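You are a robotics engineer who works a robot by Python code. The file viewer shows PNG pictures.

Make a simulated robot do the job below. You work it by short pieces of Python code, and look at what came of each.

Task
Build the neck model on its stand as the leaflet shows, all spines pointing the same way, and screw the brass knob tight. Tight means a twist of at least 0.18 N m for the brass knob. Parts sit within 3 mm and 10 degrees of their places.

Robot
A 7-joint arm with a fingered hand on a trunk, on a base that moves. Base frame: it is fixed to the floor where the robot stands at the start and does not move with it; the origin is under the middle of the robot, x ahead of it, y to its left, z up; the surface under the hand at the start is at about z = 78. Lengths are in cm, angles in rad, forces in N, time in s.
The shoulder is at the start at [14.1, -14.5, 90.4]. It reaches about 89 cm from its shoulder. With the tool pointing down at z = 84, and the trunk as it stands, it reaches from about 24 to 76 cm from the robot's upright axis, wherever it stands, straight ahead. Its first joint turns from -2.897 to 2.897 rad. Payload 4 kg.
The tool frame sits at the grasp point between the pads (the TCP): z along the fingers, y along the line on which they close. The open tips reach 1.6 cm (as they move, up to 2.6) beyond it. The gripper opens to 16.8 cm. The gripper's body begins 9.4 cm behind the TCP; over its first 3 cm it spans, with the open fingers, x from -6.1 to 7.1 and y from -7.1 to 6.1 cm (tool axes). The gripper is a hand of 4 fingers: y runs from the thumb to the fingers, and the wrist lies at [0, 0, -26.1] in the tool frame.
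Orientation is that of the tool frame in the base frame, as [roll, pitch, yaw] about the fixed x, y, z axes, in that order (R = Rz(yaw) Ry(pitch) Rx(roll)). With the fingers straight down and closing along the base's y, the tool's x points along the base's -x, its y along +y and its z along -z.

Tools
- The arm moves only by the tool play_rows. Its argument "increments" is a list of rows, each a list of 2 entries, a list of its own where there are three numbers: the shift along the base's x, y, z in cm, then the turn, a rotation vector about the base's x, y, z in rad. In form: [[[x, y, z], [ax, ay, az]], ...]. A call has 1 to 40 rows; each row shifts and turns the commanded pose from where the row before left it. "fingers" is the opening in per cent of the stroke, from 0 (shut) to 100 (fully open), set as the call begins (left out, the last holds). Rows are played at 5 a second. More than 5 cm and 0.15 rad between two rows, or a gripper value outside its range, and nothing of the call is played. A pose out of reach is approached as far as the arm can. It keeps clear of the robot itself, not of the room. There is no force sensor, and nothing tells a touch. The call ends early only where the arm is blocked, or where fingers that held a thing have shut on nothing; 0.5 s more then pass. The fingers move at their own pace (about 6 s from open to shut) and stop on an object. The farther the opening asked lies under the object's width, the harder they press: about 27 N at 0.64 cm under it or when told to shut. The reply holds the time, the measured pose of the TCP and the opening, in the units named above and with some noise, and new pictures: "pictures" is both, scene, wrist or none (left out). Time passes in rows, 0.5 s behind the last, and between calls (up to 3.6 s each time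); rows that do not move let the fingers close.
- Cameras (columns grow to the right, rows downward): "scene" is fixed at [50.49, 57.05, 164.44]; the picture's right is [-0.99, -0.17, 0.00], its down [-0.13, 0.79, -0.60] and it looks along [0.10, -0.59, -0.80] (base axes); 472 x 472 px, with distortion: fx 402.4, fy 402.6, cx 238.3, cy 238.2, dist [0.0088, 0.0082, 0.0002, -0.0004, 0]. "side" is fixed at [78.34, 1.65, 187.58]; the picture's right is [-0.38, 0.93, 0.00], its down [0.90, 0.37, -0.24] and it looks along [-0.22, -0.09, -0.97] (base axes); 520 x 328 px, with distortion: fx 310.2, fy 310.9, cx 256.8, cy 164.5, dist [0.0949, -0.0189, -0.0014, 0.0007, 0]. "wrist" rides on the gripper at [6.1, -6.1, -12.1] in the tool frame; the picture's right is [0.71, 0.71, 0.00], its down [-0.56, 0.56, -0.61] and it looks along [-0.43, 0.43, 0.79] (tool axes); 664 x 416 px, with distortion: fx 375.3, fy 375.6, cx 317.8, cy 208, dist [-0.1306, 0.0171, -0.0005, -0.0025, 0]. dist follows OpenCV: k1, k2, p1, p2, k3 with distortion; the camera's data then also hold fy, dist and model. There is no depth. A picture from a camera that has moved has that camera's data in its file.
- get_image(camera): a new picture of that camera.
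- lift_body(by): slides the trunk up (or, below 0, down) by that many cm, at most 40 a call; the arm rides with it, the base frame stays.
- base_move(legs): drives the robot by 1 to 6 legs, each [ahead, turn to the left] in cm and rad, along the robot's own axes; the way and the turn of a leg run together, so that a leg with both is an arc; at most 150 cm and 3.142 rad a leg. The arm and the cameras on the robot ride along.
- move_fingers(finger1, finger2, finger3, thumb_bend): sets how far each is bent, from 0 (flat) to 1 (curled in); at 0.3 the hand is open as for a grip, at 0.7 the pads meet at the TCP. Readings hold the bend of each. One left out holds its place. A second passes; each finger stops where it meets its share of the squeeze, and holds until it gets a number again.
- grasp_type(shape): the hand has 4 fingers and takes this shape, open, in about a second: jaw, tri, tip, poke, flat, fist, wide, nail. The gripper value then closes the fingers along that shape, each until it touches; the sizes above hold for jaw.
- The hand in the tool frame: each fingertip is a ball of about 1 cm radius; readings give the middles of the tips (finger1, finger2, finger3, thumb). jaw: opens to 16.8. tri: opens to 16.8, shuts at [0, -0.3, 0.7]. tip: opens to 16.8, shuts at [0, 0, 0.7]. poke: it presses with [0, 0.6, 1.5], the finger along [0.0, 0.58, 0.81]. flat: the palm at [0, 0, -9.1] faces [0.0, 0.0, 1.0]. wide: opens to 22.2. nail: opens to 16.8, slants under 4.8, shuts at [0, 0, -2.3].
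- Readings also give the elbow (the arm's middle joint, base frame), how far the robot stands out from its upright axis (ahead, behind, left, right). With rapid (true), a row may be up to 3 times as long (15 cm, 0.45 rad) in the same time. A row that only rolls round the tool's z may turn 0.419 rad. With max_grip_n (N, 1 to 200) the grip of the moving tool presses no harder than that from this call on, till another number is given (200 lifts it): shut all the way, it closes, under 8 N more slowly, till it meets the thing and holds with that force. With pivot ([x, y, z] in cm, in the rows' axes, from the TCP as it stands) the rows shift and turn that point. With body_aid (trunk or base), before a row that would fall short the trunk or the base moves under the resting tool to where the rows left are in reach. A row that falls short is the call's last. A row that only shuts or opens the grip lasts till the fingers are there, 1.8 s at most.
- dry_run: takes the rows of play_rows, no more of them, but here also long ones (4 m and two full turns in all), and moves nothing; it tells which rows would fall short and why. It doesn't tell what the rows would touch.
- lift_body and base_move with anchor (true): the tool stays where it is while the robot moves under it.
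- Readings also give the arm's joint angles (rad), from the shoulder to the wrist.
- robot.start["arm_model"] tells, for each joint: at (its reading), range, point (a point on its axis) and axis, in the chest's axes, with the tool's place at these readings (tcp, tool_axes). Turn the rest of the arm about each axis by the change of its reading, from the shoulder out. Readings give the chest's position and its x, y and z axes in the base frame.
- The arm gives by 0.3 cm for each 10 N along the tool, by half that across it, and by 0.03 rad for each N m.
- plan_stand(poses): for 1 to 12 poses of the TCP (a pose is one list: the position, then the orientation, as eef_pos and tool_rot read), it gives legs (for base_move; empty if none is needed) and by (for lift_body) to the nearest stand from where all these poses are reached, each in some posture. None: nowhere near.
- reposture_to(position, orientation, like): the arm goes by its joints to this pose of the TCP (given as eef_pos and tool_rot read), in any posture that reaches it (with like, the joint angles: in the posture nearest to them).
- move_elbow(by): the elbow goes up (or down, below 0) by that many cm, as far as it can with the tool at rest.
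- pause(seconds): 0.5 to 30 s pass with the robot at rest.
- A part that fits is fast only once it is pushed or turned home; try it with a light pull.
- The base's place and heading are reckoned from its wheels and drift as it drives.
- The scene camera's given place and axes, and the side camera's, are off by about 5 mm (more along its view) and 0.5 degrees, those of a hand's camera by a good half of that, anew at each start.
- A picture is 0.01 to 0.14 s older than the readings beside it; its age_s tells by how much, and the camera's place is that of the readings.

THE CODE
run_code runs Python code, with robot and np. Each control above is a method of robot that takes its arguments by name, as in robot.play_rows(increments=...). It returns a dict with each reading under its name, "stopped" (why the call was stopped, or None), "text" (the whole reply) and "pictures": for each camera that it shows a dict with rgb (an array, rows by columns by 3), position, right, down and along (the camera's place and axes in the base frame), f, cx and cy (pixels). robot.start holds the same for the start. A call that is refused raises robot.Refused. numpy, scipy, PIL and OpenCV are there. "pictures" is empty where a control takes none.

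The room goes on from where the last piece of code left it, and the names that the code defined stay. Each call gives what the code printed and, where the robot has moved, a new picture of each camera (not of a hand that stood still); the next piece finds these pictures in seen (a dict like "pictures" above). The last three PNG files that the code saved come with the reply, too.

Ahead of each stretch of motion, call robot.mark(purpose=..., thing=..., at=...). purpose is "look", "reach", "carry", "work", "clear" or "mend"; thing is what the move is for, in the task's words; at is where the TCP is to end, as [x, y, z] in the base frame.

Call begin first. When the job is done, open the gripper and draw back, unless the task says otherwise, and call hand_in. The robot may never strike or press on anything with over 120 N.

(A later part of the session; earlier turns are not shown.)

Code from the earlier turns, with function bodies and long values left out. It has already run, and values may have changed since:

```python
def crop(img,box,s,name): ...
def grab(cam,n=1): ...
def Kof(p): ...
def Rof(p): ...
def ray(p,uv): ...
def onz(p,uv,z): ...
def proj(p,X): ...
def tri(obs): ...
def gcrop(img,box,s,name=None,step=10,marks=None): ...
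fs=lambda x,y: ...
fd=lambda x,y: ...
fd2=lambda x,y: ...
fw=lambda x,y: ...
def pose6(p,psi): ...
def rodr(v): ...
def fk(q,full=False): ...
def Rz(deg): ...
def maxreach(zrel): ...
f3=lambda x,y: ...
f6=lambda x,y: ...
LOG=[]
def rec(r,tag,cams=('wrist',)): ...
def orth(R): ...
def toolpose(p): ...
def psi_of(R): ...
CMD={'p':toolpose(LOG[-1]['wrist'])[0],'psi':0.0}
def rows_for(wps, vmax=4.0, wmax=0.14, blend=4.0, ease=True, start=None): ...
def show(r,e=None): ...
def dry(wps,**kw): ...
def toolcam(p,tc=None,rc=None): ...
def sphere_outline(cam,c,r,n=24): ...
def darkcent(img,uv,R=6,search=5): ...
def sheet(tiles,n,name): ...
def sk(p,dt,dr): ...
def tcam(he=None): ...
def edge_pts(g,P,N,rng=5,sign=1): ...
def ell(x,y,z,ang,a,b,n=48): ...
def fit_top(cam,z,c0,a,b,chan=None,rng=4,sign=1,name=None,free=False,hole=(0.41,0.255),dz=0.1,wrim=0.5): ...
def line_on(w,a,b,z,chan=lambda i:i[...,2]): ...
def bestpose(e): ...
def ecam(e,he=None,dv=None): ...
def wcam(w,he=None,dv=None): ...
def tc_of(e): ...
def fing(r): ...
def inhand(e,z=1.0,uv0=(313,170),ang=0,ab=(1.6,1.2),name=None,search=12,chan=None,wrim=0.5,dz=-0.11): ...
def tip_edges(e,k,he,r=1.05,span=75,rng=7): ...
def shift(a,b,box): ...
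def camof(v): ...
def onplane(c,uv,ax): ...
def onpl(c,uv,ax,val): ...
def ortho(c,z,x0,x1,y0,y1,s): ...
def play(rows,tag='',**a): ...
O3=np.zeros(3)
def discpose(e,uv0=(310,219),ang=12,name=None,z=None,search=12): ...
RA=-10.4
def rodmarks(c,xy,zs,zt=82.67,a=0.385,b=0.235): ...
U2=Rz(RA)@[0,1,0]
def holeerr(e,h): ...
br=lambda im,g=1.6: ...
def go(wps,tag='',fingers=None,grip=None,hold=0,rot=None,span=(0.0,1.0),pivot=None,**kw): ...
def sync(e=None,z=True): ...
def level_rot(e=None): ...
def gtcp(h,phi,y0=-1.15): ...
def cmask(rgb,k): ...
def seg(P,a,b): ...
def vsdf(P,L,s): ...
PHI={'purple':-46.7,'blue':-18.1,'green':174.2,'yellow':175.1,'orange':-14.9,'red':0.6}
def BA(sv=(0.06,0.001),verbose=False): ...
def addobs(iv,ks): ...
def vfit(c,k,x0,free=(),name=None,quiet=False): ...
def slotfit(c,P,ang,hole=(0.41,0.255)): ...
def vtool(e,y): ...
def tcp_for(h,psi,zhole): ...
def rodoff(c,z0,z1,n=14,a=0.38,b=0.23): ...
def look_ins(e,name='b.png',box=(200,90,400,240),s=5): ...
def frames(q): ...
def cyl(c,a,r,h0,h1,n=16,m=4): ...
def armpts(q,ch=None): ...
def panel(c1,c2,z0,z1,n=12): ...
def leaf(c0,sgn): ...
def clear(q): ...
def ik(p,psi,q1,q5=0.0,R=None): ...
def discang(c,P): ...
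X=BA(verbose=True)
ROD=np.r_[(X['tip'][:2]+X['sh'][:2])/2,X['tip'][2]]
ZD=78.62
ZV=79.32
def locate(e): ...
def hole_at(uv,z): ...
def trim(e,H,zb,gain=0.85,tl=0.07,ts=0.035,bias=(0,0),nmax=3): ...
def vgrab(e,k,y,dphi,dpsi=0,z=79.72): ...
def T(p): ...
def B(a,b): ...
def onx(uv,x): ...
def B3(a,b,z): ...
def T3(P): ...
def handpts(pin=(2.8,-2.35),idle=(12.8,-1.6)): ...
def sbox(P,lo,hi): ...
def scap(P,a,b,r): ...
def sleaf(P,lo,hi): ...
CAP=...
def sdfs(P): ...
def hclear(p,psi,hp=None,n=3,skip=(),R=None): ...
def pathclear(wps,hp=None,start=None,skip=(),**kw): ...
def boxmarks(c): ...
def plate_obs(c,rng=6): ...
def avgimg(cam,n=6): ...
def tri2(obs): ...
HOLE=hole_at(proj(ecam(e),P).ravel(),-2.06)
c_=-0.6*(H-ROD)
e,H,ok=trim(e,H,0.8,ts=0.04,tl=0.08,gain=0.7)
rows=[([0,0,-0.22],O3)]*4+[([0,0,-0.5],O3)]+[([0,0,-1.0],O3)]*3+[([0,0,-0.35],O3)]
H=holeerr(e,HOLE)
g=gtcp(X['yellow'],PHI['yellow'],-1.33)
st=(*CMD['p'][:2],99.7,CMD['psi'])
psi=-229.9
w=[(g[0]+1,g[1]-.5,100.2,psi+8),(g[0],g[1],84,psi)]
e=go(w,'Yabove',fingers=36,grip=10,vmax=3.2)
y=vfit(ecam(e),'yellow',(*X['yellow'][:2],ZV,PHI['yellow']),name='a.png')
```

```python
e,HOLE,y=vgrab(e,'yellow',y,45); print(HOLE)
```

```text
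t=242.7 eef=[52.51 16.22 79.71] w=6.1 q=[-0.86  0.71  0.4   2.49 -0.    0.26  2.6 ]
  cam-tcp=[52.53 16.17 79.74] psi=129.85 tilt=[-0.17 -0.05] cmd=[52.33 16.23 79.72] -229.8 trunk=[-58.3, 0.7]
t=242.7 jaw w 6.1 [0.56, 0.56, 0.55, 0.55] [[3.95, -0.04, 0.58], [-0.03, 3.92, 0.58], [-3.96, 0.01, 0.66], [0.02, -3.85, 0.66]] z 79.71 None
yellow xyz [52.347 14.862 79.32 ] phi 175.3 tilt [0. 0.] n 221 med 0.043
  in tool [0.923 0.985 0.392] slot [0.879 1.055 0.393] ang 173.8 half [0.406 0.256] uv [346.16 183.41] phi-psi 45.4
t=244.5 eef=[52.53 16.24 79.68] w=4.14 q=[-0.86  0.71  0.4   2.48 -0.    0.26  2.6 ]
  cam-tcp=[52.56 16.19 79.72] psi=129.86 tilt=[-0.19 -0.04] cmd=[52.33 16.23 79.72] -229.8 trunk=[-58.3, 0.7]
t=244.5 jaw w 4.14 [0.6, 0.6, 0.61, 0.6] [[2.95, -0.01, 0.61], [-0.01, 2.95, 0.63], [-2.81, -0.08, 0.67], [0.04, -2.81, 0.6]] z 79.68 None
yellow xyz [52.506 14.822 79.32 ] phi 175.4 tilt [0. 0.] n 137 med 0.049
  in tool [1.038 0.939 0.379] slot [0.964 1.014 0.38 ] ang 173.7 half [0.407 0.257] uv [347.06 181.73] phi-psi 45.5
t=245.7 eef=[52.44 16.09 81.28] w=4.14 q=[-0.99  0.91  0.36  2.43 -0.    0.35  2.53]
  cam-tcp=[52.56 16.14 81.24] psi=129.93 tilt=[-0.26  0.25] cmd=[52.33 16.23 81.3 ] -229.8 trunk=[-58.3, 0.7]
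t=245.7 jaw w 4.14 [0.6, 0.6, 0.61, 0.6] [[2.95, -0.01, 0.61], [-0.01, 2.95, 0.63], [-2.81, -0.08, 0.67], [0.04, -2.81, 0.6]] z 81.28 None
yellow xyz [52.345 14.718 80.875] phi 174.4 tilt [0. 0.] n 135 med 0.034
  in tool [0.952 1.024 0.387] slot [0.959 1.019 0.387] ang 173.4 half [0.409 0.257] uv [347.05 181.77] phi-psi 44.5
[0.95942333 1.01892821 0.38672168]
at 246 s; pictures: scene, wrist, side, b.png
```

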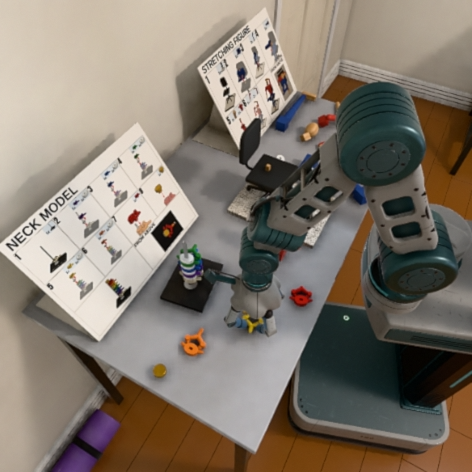

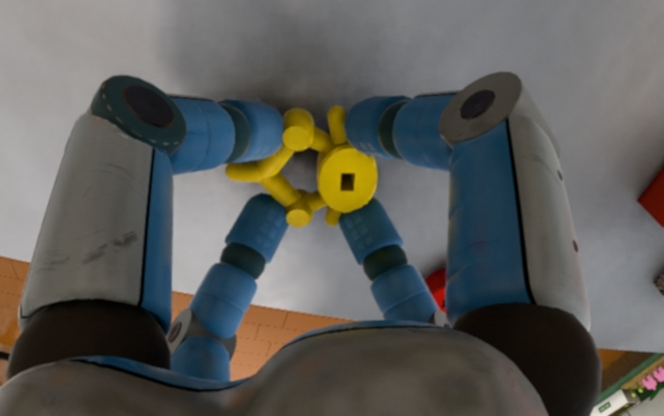

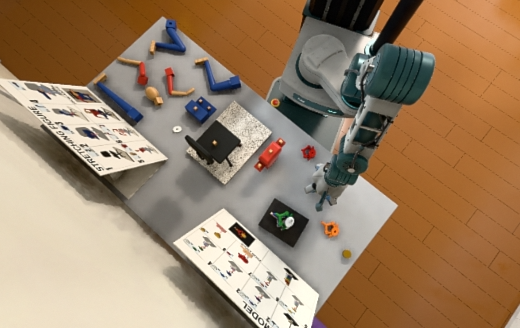

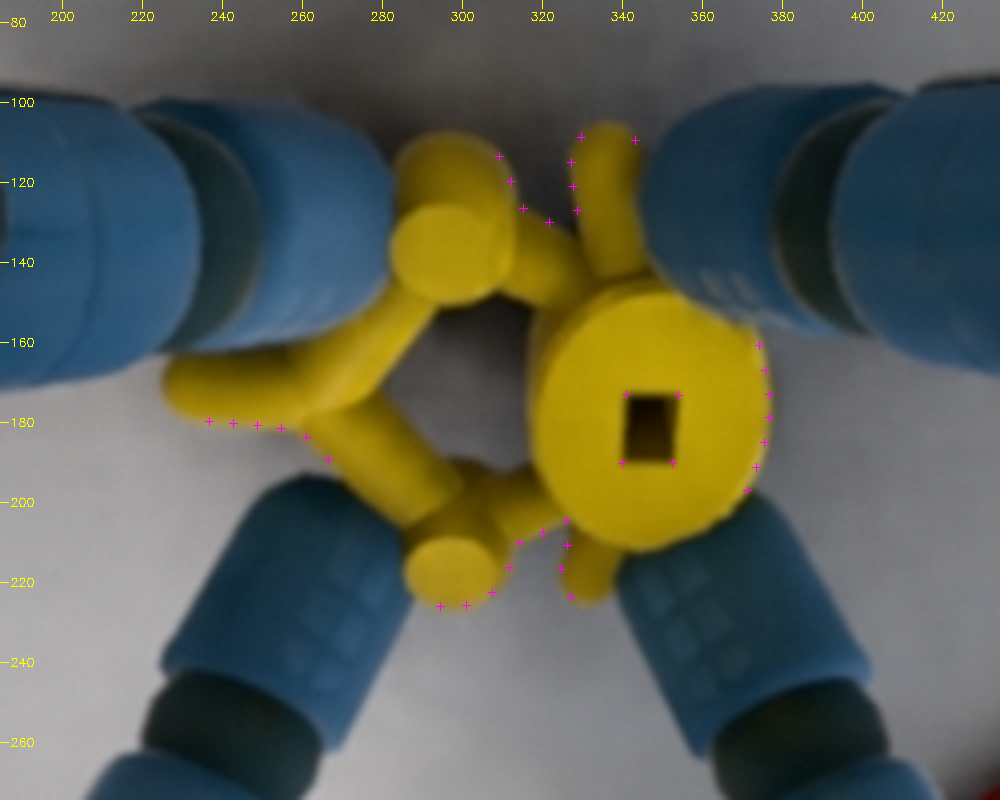

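```python
psi=RA-44.6; t=tcp_for(HOLE,psi,ROD[2]+3.0)+[-0.08,-0.1,0]
robot.mark(purpose='carry',thing='yellow vertebra',at=[float(t[0]),float(t[1]),92.8])
w=[(54,15.5,91,-180),(60,12,101.2,-120),(t[0],t[1],101.0,psi-5),(*t,psi)]
pathclear(w,handpts((2.9,.65),(2.9,.65)),vmax=3.2,blend=5)
e=go(w,'Yhover',vmax=3.2,blend=5,wmax=0.145); fing(e['r'])
p,R=bestpose(e); y=vfit(ecam(e),'yellow',(*(p+R@HOLE),RA)); h1=vtool(e,y); HOLE=(HOLE+h1)/2
H=holeerr(e,HOLE)
c=ecam(e,None,e['dv']); gcrop(br(e['wrist']['rgb'],1.2),(220,40,420,240),5,'b.png',marks=np.vstack([proj(c,ROD).reshape(1,2),rodmarks(c,ROD[:2],92,90.55)]))
```

```text
24 rows [(2.15, 'rod', 'f2d', 23), (7.68, 'spine', 'f3d', 23), (10.33, 'torso', 'f2p', 3), (15.87, 'leaf1', 'f3p', 23), (20.47, 'plate', 'f2p', 0)]
t=250.7 eef=[68.92  7.34 99.92] w=4.16 q=[-0.38  0.35  0.18  1.83 -0.01  1.13 -0.57]
  cam-tcp=[68.78  7.34 99.9 ] psi=-54.98 tilt=[0.21 0.29] cmd=[68.7   7.49 99.89] -55.0 trunk=[-58.3, 0.7]
t=250.7 jaw w 4.16 [0.6, 0.61, 0.61, 0.6] [[2.95, -0.01, 0.61], [-0.01, 2.95, 0.63], [-2.81, -0.08, 0.67], [0.04, -2.81, 0.6]] z 99.92 None
yellow xyz [69.11   8.702 99.526] phi -10.5 tilt [0. 0.] n 181 med 0.043
  in tool [0.952 0.976 0.386] slot [0.952 1.01  0.387] ang -12.3 half [0.409 0.255] uv [346.77 181.75] phi-psi 44.5
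hole [69.147  8.77  99.526] err long 0.119 short -0.175 dv [0.008 0.043] {1: 23, 3: 24}
at 251 s; pictures: scene, wrist, side, b.png
```

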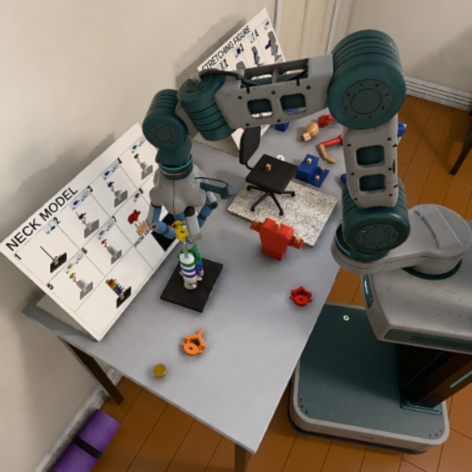

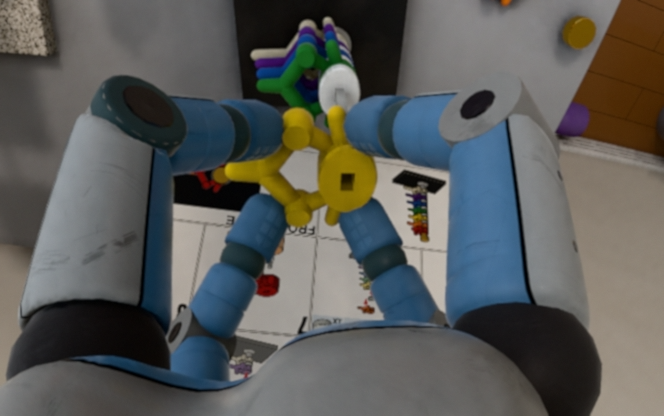

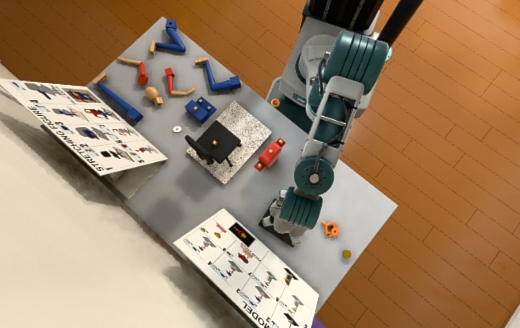

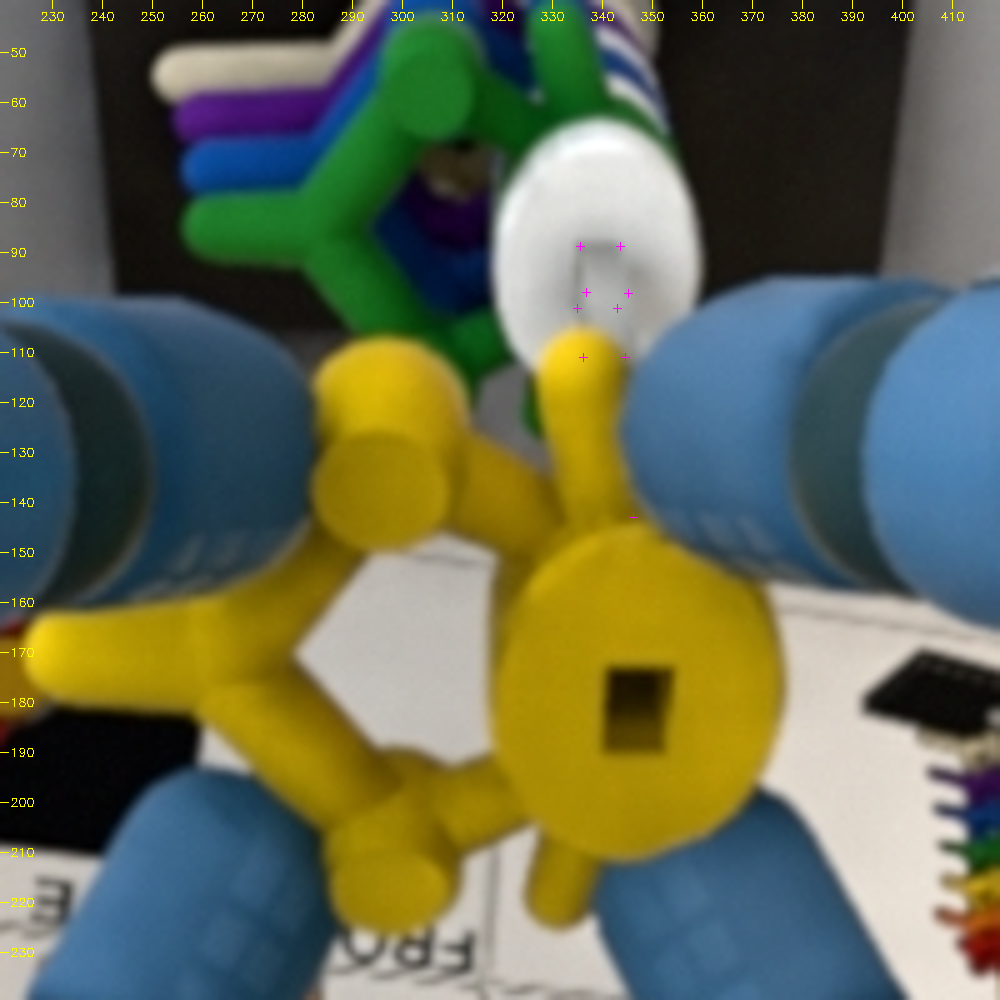

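```python
c_=-0.65*(H-ROD)
e=play([([c_[0],c_[1],-0.55],[0,0,0.012]),([0,0,-0.35],O3)],'Ynear'); H=holeerr(e,HOLE)
e,H,ok=trim(e,H,1.5,ts=0.05,tl=0.09,gain=0.7,bias=(0,0.0)); print(ok)
if ok:
    n=int(round((H[2]-97.2)/0.25)); e=play([([0,0,-0.25],O3)]*n,'Ystud'); fing(e['r']); H=holeerr(e,HOLE)
    p,R=bestpose(e); y=vfit(ecam(e),'yellow',(*(p+R@HOLE),RA)); h1=vtool(e,y)
look_ins(e,box=(220,90,420,240))
```

```text
t=251.6 eef=[68.97  7.57 99.06] w=4.16 q=[-0.38  0.35  0.19  1.85 -0.01  1.1  -0.58]
  cam-tcp=[68.83  7.63 98.98] psi=-54.48 tilt=[0.27 0.21] cmd=[68.64  7.62 98.99] -54.3 trunk=[-58.3, 0.7]
hole [69.146  8.899 98.656] err long 0.094 short -0.048 dv [-0.007 -0.039] {1: 22, 3: 23}
t=252.3 eef=[68.78  7.54 98.81] w=4.16 q=[-0.38  0.35  0.19  1.86 -0.01  1.09 -0.58]
  cam-tcp=[68.73  7.54 98.76] psi=-54.47 tilt=[0.18 0.41] cmd=[68.58  7.66 98.74] -54.3 trunk=[-58.3, 0.7]
hole [69.008  8.856 98.385] err long -0.034 short -0.115 dv [-0.008 -0.042] {1: 22, 3: 23}
t=253.0 eef=[68.77  7.72 98.74] w=4.17 q=[-0.38  0.35  0.19  1.86 -0.01  1.08 -0.57]
  cam-tcp=[68.75  7.57 98.62] psi=-54.43 tilt=[0.16 0.26] cmd=[68.62  7.74 98.63] -54.3 trunk=[-58.3, 0.7]
hole [69.036  9.007 98.312] err long -0.033 short 0.039 dv [0.004 0.023] {1: 22, 3: 23}
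True
t=254.3 eef=[68.74  7.62 97.8 ] w=4.17 q=[-0.38  0.35  0.2   1.88 -0.01  1.05 -0.57]
  cam-tcp=[68.67  7.75 97.51] psi=-54.50 tilt=[0.14 0.28] cmd=[68.62  7.74 97.63] -54.3 trunk=[-58.3, 0.7]
t=254.3 jaw w 4.17 [0.6, 0.61, 0.61, 0.6] [[2.95, -0.01, 0.61], [-0.01, 2.95, 0.63], [-2.81, -0.08, 0.67], [0.04, -2.81, 0.6]] z 97.8 None
hole [69.014  9.003 97.314] err long -0.054 short 0.030 dv [-0.001 -0.005] {1: 21, 3: 21}
yellow xyz [69.001  8.99  97.314] phi -10.1 tilt [0. 0.] n 170 med 0.042
  in tool [0.95  0.993 0.387] slot [0.948 1.016 0.387] ang -11.6 half [0.415 0.258] uv [346.8 181.9] phi-psi 44.4
at 254 s; pictures: scene, wrist, side, b.png
```

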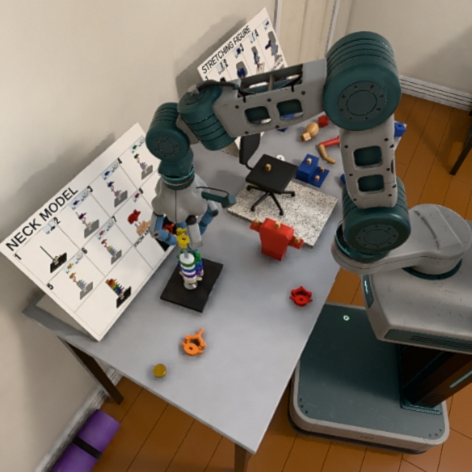

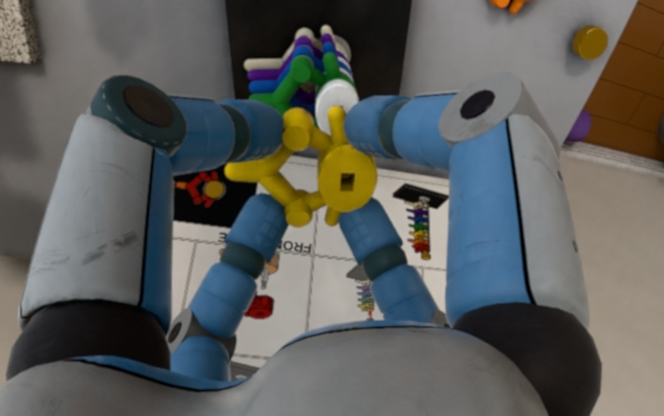

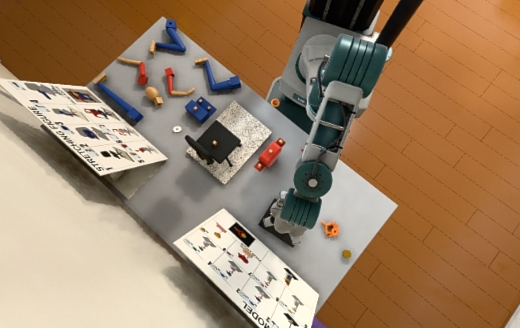

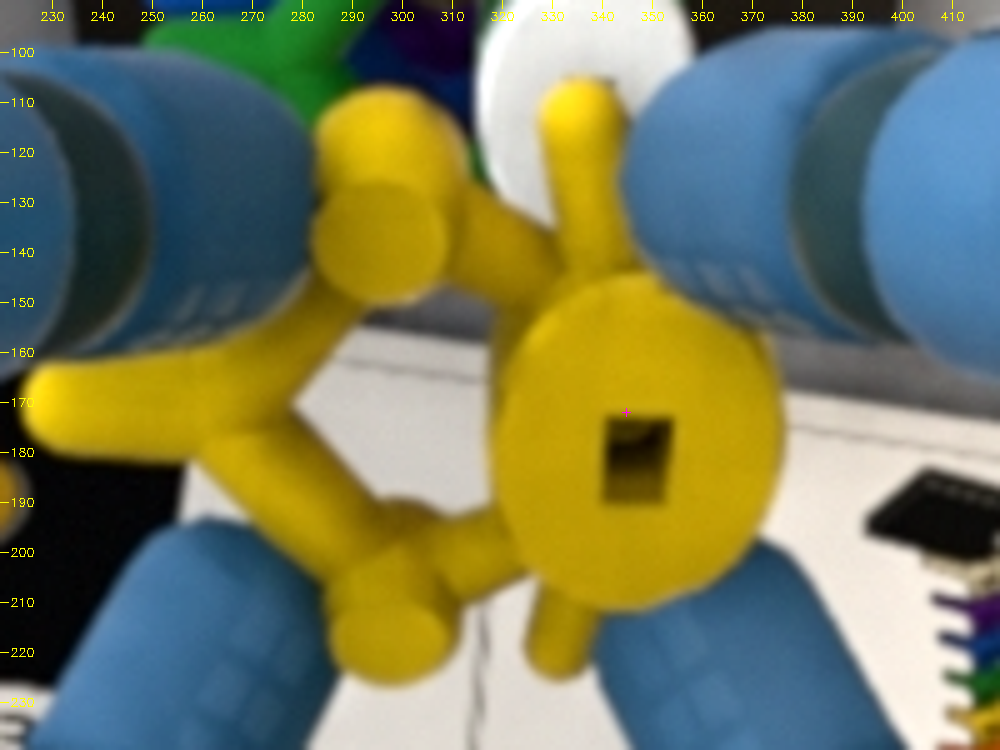

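```python
e=play([([0,0,-0.25],O3)]*5,'Ysh'); H=holeerr(e,HOLE)
p,R=bestpose(e); y=vfit(ecam(e),'yellow',(*(p+R@HOLE),RA)); dd=R.T@(y[:3]-p)-HOLE; print(dd,p[2]-CMD['p'][2])
if np.linalg.norm(dd)<0.15 and p[2]-CMD['p'][2]<0.2:
    e=go([(*CMD['p'][:2],92.75,CMD['psi'])],'Yslide',vmax=1.2); fing(e['r']); H=holeerr(e,HOLE)
    robot.mark(purpose='clear',thing='yellow vertebra',at=[float(CMD['p'][0]),float(CMD['p'][1]),100.0])
    e=play([(O3,O3)]*2,'Yrel',fingers=36,max_grip_n=10); fing(e['r']); locate(e)
look_ins(e,box=(220,90,420,240))
# last disc: pose from the closest earlier view
i5=[i for i,x in enumerate(LOG) if x['tag']=='d5grip'][0]
for i in (67,):
    P,f=discpose(LOG[i],proj(ecam(LOG[i]),X['d4']).ravel(),-57,z=ZD,search=4)
c=ecam(LOG[i5]); Q=onz(c,[[305.5,3],[311,27],[329.5,19],[325,0]],ZD); print(Q, np.degrees(np.arctan2(*(Q[1]-Q[0])[1::-1])))
hpF=handpts((2.6,-2.37),(13.2,-2.2)); best=[]
for a in np.arange(60,68,0.5):
  for b in np.arange(-30,-15,0.75):
    for rel in range(25,125,5):
        if np.hypot(a-62.2,b+21.2)>8: continue
        o=hclear(B3(a,b,76.6),rel-199.2,hpF,n=1)[0]; best.append((o[0],a,b,rel,o[1:]))
for rel in range(25,125,5): print(max(x for x in best if x[3]==rel))
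```

```text
t=255.8 eef=[68.75  7.53 96.38] w=4.12 q=[-0.38  0.35  0.22  1.9  -0.01  1.01 -0.58]
  cam-tcp=[68.78  7.66 96.42] psi=-54.60 tilt=[0.17 0.27] cmd=[68.62  7.74 96.38] -54.3 trunk=[-58.3, 0.7]
hole [69.063  8.965 96.041] err long 0.001 short 0.002 dv [0.002 0.013] {1: 20, 3: 21}
yellow xyz [69.02   8.942 96.041] phi -10.0 tilt [0. 0.] n 173 med 0.044
[ 0.01466345 -0.03887246 -0.00018182] 0.04184869645963829
t=257.3 eef=[68.76  7.69 92.74] w=4.13 q=[-0.38  0.35  0.29  1.96 -0.01  0.89 -0.58]
  cam-tcp=[68.75  7.57 92.67] psi=-54.59 tilt=[0.22 0.22] cmd=[68.62  7.74 92.75] -54.3 trunk=[-58.3, 0.7]
t=257.3 jaw w 4.13 [0.6, 0.61, 0.61, 0.6] [[2.95, -0.01, 0.61], [-0.01, 2.95, 0.63], [-2.81, -0.08, 0.67], [0.04, -2.81, 0.6]] z 92.74 None
hole [69.036  8.975 92.344] err long -0.027 short 0.006 dv [0.001 0.008] {1: 18, 3: 18}
t=258.4 eef=[68.77  7.72 92.74] w=6.21 q=[-0.38  0.35  0.29  1.96 -0.01  0.89 -0.58]
  cam-tcp=[68.77  7.61 92.68] psi=-54.57 tilt=[0.24 0.24] cmd=[68.62  7.74 92.75] -54.3 trunk=[-58.3, 0.7]
t=258.4 jaw w 6.21 [0.56, 0.56, 0.56, 0.55] [[4.01, -0.05, 0.64], [0.03, 3.98, 0.55], [-3.96, 0.0, 0.71], [0.01, -3.88, 0.53]] z 92.74 None
disc base [ 51.81 -40.46  78.69] ang -57.2 tool [ 4.69 25.25 21.23] aspect 1.274 err 0.0084 uv [504.64 186.15]
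[[ 51.502408   -40.40614411  78.62      ]
 [ 51.74207045 -40.93577824  78.62      ]
 [ 52.15065865 -40.65244525  78.62      ]
 [ 51.94842777 -40.24166689  78.62      ]] -65.65297848293561
(-0.01, np.float64(61.5), np.float64(-20.25), 25, ('pelvis', 'f3d'))
(0.74, np.float64(63.0), np.float64(-20.25), 30, ('seat', 'cam'))
(1.46, np.float64(65.5), np.float64(-19.5), 35, ('plate', 'thd'))
(1.56, np.float64(66.0), np.float64(-20.25), 40, ('seat', 'cam'))
(1.1, np.float64(66.0), np.float64(-21.0), 45, ('socket', 'f3d'))
(0.79, np.float64(64.5), np.float64(-21.0), 50, ('rupper', 'f3d'))
(0.41, np.float64(63.5), np.float64(-21.0), 55, ('rupper', 'f3d'))
(-0.02, np.float64(63.0), np.float64(-20.25), 60, ('pelvis', 'thp'))
(-0.15, np.float64(60.0), np.float64(-28.5), 65, ('pelvis', 'thp'))
(0.01, np.float64(65.5), np.float64(-19.5), 70, ('leaf2', 'f2p'))
(0.56, np.float64(64.5), np.float64(-28.5), 75, ('head', 'f3d'))
(0.99, np.float64(64.0), np.float64(-28.5), 80, ('leaf2', 'f2p'))
(1.35, np.float64(63.5), np.float64(-28.5), 85, ('leaf2', 'f2p'))
(1.34, np.float64(63.0), np.float64(-28.5), 90, ('plate', 'f1d'))
(1.39, np.float64(63.0), np.float64(-28.5), 95, ('plate', 'f1d'))
(1.5, np.float64(62.0), np.float64(-28.5), 100, ('rupper', 'thp'))
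(1.04, np.float64(61.0), np.float64(-27.75), 105, ('plate', 'f1d'))
(0.64, np.float64(61.0), np.float64(-28.5), 110, ('legblock', 'f3d'))
(-0.35, np.float64(66.0), np.float64(-26.25), 115, ('legblock', 'f3d'))
(-0.34, np.float64(65.5), np.float64(-25.5), 120, ('leaf2', 'f3d'))
at 258 s; pictures: scene, wrist, side, b.png
```

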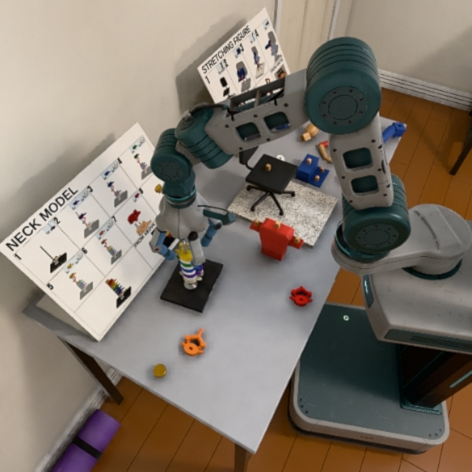

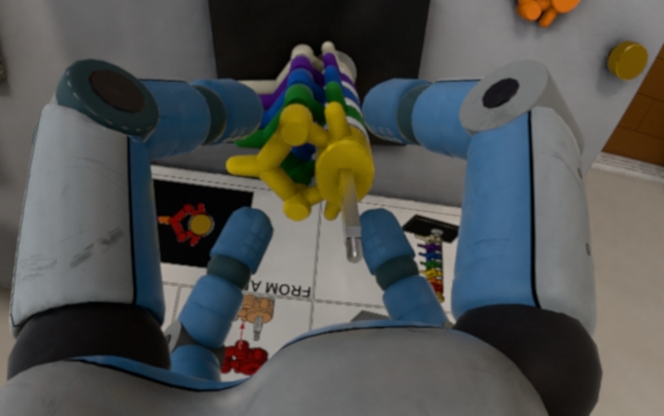

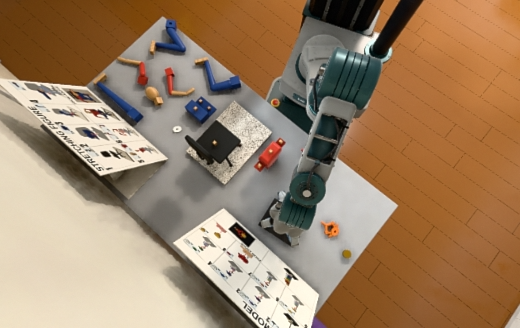

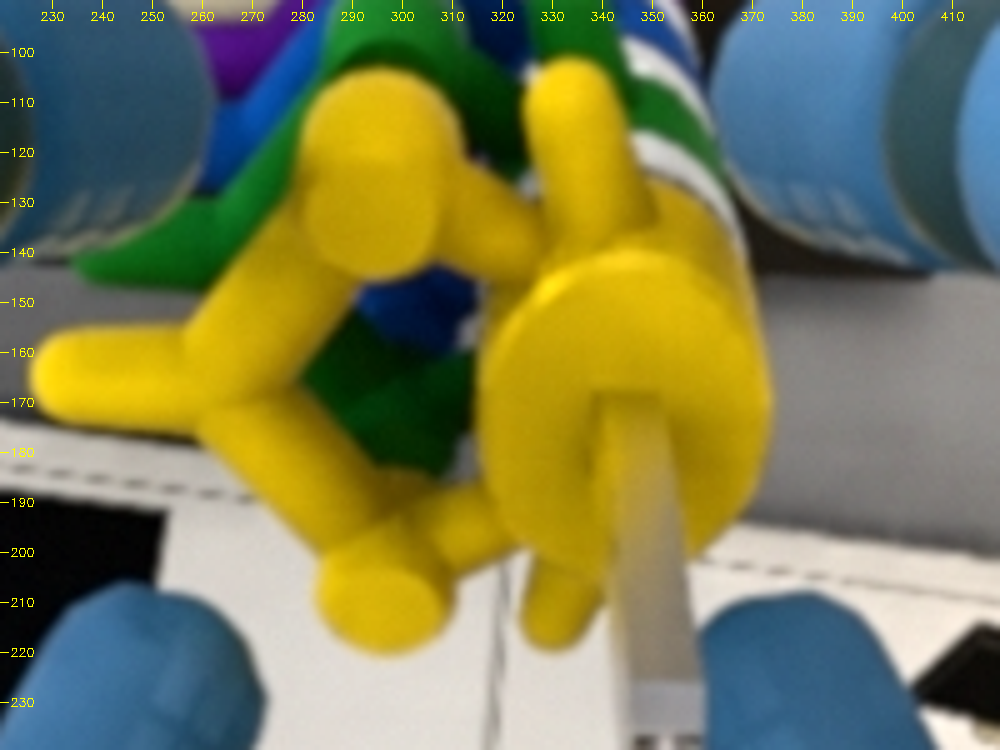

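```python
CAP['spine']=((*T(ROD)[0],90.5),(*T(ROD-4.5*U2)[0],90.5),1.7)
ps4=-59.0
w=[(*CMD['p'][:2],103,CMD['psi']),(*B3(62,16,106.3),-56),(*B3(61.8,-19,106.3),-58),(*X['d4'][:2],96,ps4),(*X['d4'][:2],82.5,ps4)]
hpJ=handpts((3.4,0.65),(3.4,0.65))
pathclear(w,handpts((4,0.65),(4,0.65)),vmax=4.5,blend=4)
print(hclear(np.r_[X['d4'][:2],79.72],ps4,hpJ))
pathclear([(*B3(62.8,-28.8,79.72),-107)],hpJ,start=(*X['d4'][:2],79.72,ps4),vmax=1)
print(hclear(B3(62.8,-28.8,84),-107,handpts((9.3,0.7),(11.8,-0.6))),hclear(B3(62.8,-28.8,84),-107,handpts((7,1.6),(7,1.6))))
```

```text
20 rows [(0.71, 'spine', 'f3d', 0), (1.52, 'rod', 'f2d', 0), (2.7, 'back', 'f3d', 8), (2.82, 'pelvis', 'f1d', 19), (4.25, 'peg', 'f1d', 19)]
[(1.67, 'pelvis', 'f1p'), (3.48, 'peg', 'f1p'), (4.08, 'plate', 'f2d')]
10 rows [(1.73, 'pelvis', 'f1p', 0), (1.8, 'socket', 'f3d', 9), (2.39, 'legblock', 'f3d', 6), (2.44, 'head', 'f3d', 9), (3.51, 'peg', 'f1p', 0)]
[(1.92, 'leaf2', 'f2d'), (3.26, 'rfore', 'thd'), (3.33, 'rupper', 'thd')] [(2.15, 'head', 'f3d'), (2.81, 'legblock', 'f3d'), (3.27, 'rupper', 'thd')]
at 258 s; pictures: none, as the robot has not moved
```

```python
robot.mark(purpose='reach',thing='fifth disc',at=[51.8,-40.45,79.75])
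e=go(w,'d4above',vmax=4.5,blend=4); fing(e['r']); print(clear(e['r']['joint angles']))
c=ecam(e); P,f=discpose(e,proj(c,X['d4']).ravel(),-59,z=ZD,name='a.png'); print(T(f[:2]),f[:3])
```

```text
t=262.9 eef=[ 51.95 -40.61  82.41] w=6.17 q=[ 0.45  0.6   0.63  1.86  0.    0.65 -1.59]
  cam-tcp=[ 51.76 -40.68  82.25] psi=-58.84 tilt=[-0.03  0.05] cmd=[ 51.76 -40.45  82.5 ] -59.0 trunk=[-58.3, 0.7]
t=262.9 jaw w 6.17 [0.56, 0.56, 0.56, 0.55] [[4.01, -0.05, 0.64], [0.03, 3.98, 0.55], [-3.96, 0.0, 0.71], [0.01, -3.88, 0.53]] z 82.41 None
{'chair': (9.4, 'j6'), 'leaf1': (34.0, 'neck'), 'leaf2': (15.2, 'neck')}
disc base [ 51.78 -40.45  78.53] ang -60.8 tool [0.19 0.03 3.8 ] aspect 1.341 err 0.0026 uv [316.05 138.22]
[[ 62.15 -21.15]] [ 51.73850346 -40.4416006  -60.78520276]
at 263 s; pictures: scene, wrist, side, a.png
```

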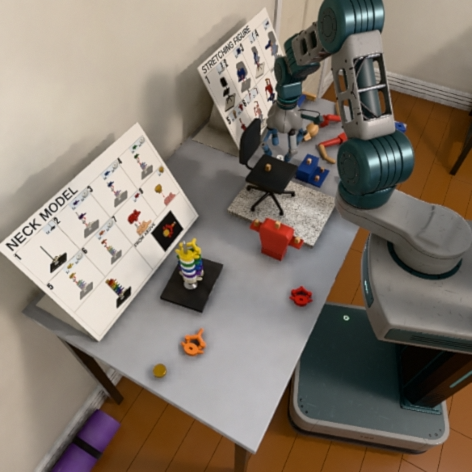

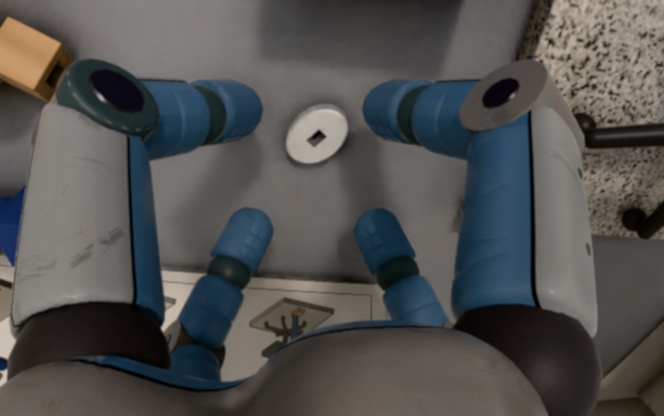

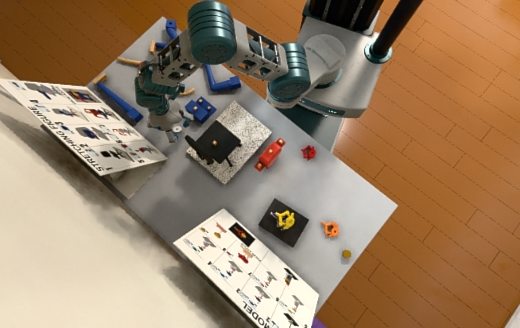

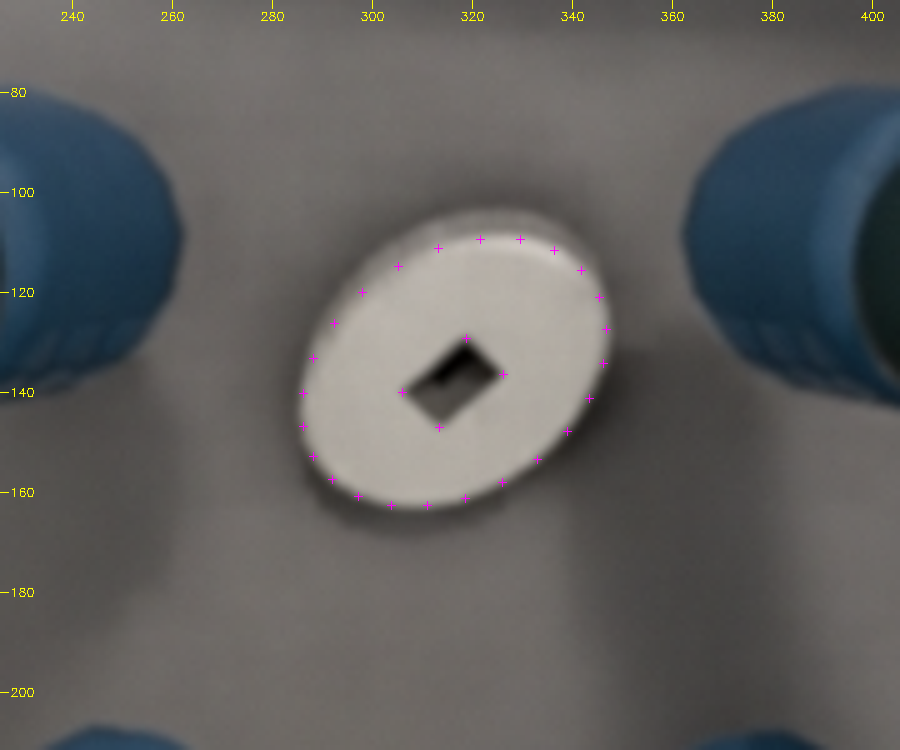

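```python
p,R=bestpose(e); off=CMD['p'][:2]-p[:2]; g=f[:2]+0.6*off
e=go([(*g,79.76,-60.7)],'d4down',vmax=1.3,fingers=23,grip=10); fing(e['r'])
e=play([(O3,O3)]*2,'d4cage',fingers=11,max_grip_n=3); fing(e['r'])
c=ecam(e); P,f=discpose(e,proj(c,X['d4']).ravel(),-60,z=ZD,name='a.png'); print(T(f[:2]),f[:3])
```

```text
t=264.1 eef=[ 51.92 -40.38  79.67] w=3.95 q=[ 0.45  0.6   0.7   1.86  0.    0.59 -1.56]
  cam-tcp=[ 51.92 -40.45  79.67] psi=-60.46 tilt=[-0.06  0.1 ] cmd=[ 51.68 -40.33  79.76] -60.7 trunk=[-58.3, 0.7]
t=264.1 jaw w 3.95 [0.63, 0.63, 0.64, 0.61] [[2.66, 0.0, 0.49], [-0.03, 2.64, 0.53], [-2.39, -0.04, 0.46], [0.03, -2.68, 0.5]] z 79.67 None
t=265.1 eef=[ 51.92 -40.38  79.68] w=2.82 q=[ 0.45  0.6   0.7   1.86  0.    0.59 -1.56]
  cam-tcp=[ 51.92 -40.45  79.67] psi=-60.45 tilt=[-0.08  0.09] cmd=[ 51.68 -40.33  79.76] -60.7 trunk=[-58.3, 0.7]
t=265.1 jaw w 2.82 [0.63, 0.66, 0.64, 0.64] [[2.54, 0.02, 0.68], [0.0, 1.88, 0.53], [-2.14, -0.03, 0.49], [-0.02, -2.0, 0.65]] z 79.68 None
disc base [ 51.99 -40.38  78.46] ang -59.5 tool [-0.    0.11  1.2 ] aspect 1.336 err 0.0052 uv [313.91 171.54]
[[ 62.26 -21.02]] [ 51.88581432 -40.35135129 -59.47039346]
at 265 s; pictures: scene, wrist, side, a.png
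```

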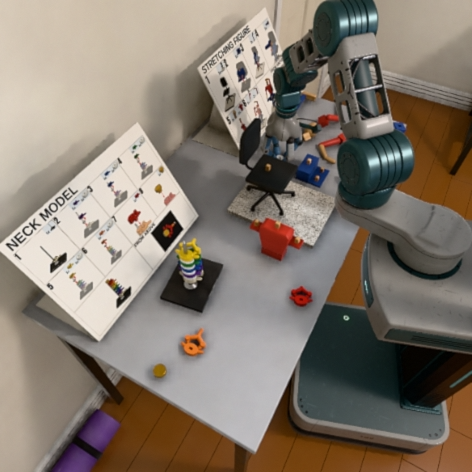

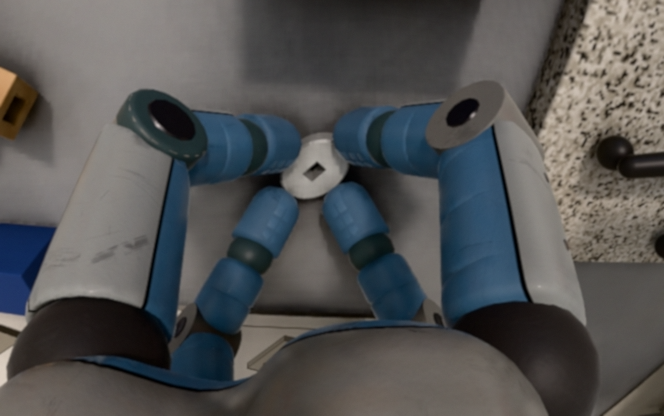

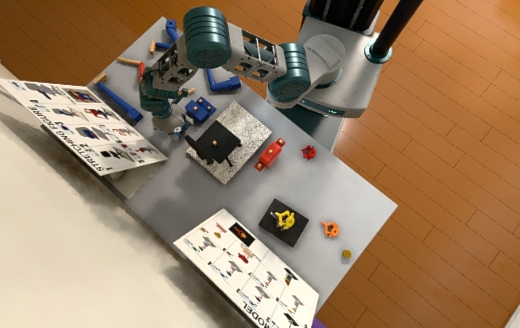

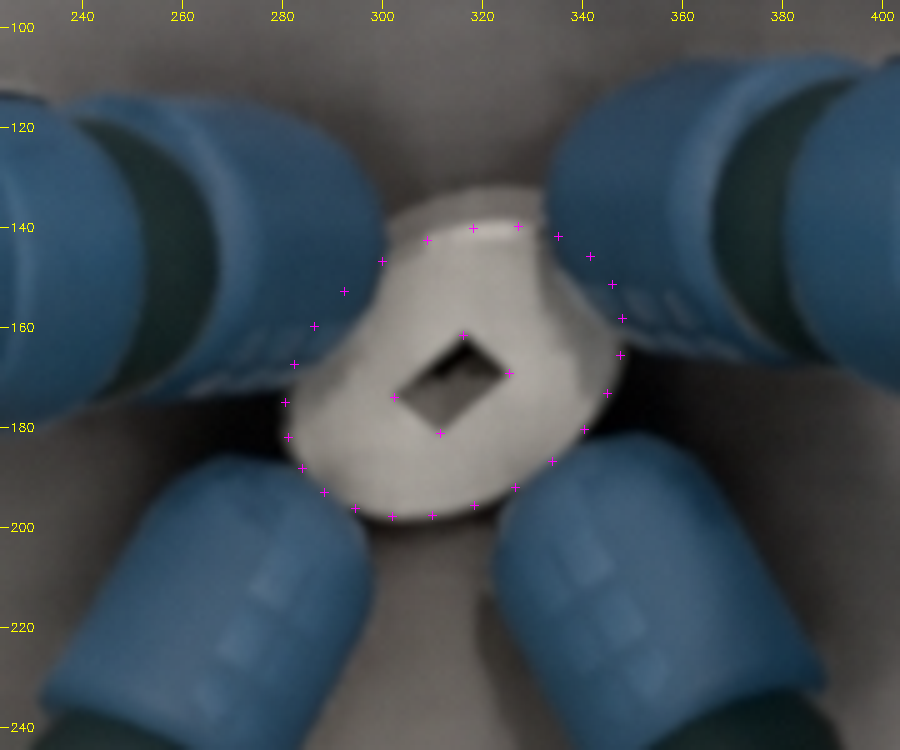

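```python
tg=B3(62.6,-28.8,79.76)
robot.mark(purpose='work',thing='fifth disc',at=[float(x) for x in tg])
e=go([(*tg,-108)],'d4drag',vmax=0.9,wmax=0.1); fing(e['r'])
P,f=discpose(e,(313,171),-108,z=ZD,name='a.png'); print(T(f[:2]),f[:3])
```

```text
t=267.8 eef=[ 49.89 -47.81  79.82] w=2.74 q=[ 0.51  0.64  0.84  1.58  0.    0.73 -0.84]
  cam-tcp=[ 49.91 -47.81  79.62] psi=-107.78 tilt=[-0.06  0.13] cmd=[ 49.62 -47.78  79.76] -108.0 trunk=[-58.3, 0.7]
t=267.8 jaw w 2.74 [0.63, 0.66, 0.64, 0.64] [[2.54, 0.02, 0.68], [0.0, 1.88, 0.53], [-2.17, 0.06, 0.62], [-0.02, -2.0, 0.65]] z 79.82 None
disc base [ 50.01 -47.97  78.32] ang -106.5 tool [-0.06  0.18  1.39] aspect 1.326 err 0.0048 uv [314.19 170.99]
[[ 62.86 -28.7 ]] [  49.92986849  -47.80017182 -106.51365106]
at 268 s; pictures: scene, wrist, side, a.png
```

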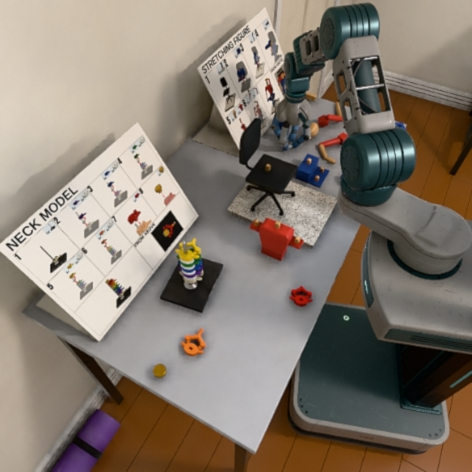

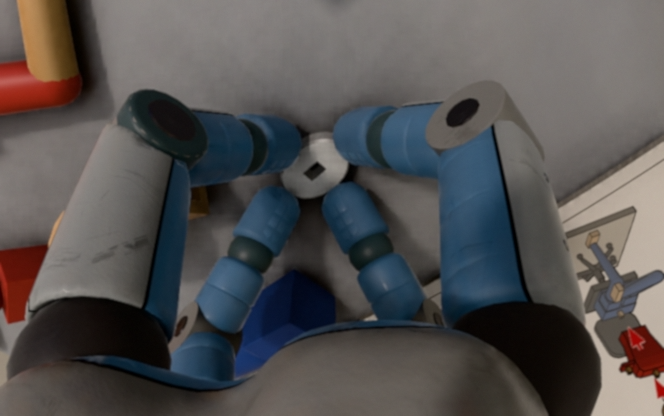

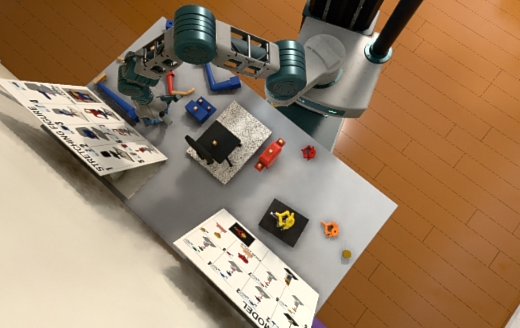

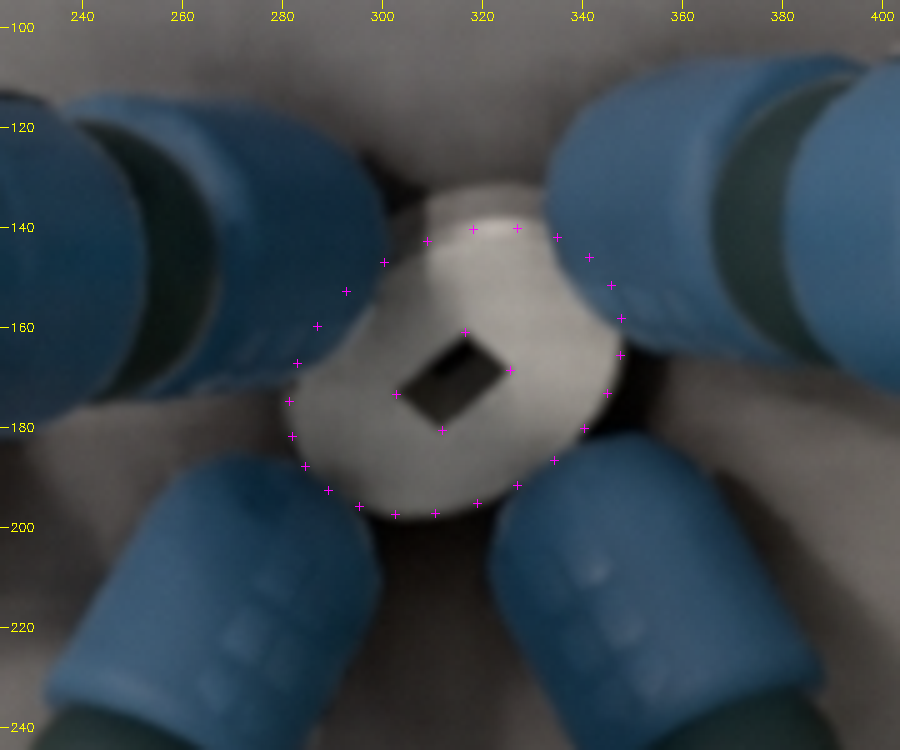

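```python
X['d4']=np.r_[f[:2],ZD]
robot.mark(purpose='reach',thing='fifth disc',at=[float(f[0]),float(f[1]),76.6])
e=play([(O3,O3)]*2+[([0,0,0.6],O3),([0,0,1.6],O3),([0,0,1.6],O3),([0,0,0.7],O3)],'d4up',fingers=26,max_grip_n=10); fing(e['r'])
r=robot.grasp_type(shape='nail'); fing(r)
e=play([([0,0,-0.18],O3)]*9,'d4nail',fingers=20,max_grip_n=10); fing(e['r'])
c=ecam(e); P,f=discpose(e,proj(c,X['d4']).ravel(),-107,z=ZD,name='a.png'); print(T(f[:2]),f[:3])
print(hclear(np.r_[f[:2],76.6],f[2],hpF,n=4))
```

```text
t=270.0 eef=[ 49.81 -47.74  84.12] w=4.25 q=[ 0.51  0.64  0.73  1.59  0.    0.83 -0.85]
  cam-tcp=[ 49.91 -47.74  84.06] psi=-107.76 tilt=[-0.16  0.17] cmd=[ 49.62 -47.78  84.26] -108.0 trunk=[-58.3, 0.7]
t=270.0 jaw w 4.25 [0.6, 0.6, 0.6, 0.6] [[3.07, 0.01, 0.64], [-0.01, 3.09, 0.67], [-3.09, -0.03, 0.69], [0.02, -3.23, 0.67]] z 84.12 None
t=270.9 nail w 16.72 [0.13, 0.31, 0.13, 0.3] [[11.65, 0.0, -0.55], [0.03, 9.07, 0.7], [-11.43, -0.04, -0.59], [0.01, -9.13, 0.75]] z 84.12 None
t=273.2 eef=[ 49.82 -47.82  82.66] w=3.64 q=[ 0.51  0.64  0.76  1.59  0.    0.79 -0.85]
  cam-tcp=[ 49.71 -47.85  82.58] psi=-107.67 tilt=[-0.24  0.1 ] cmd=[ 49.62 -47.78  82.64] -108.0 trunk=[-58.3, 0.7]
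t=273.2 nail w 3.64 [0.05, 0.68, 0.06, 0.45] [[12.38, 0.01, -1.21], [-0.03, 2.8, -2.39], [-12.26, -0.01, -1.24], [0.03, -2.66, -2.37]] z 82.66 None
disc base [ 49.86 -47.81  78.64] ang -108.3 tool [0.06 0.09 3.98] aspect 1.342 err 0.0030 uv [315.02 139.09]
[[ 62.8  -28.74]] [  49.86234943  -47.8216647  -108.27085126]
[(1.59, 'plate', 'f1d'), (1.89, 'leaf2', 'f2p'), (2.1, 'socket', 'thd'), (2.26, 'head', 'f3d')]
at 273 s; pictures: scene, wrist, side, a.png
```

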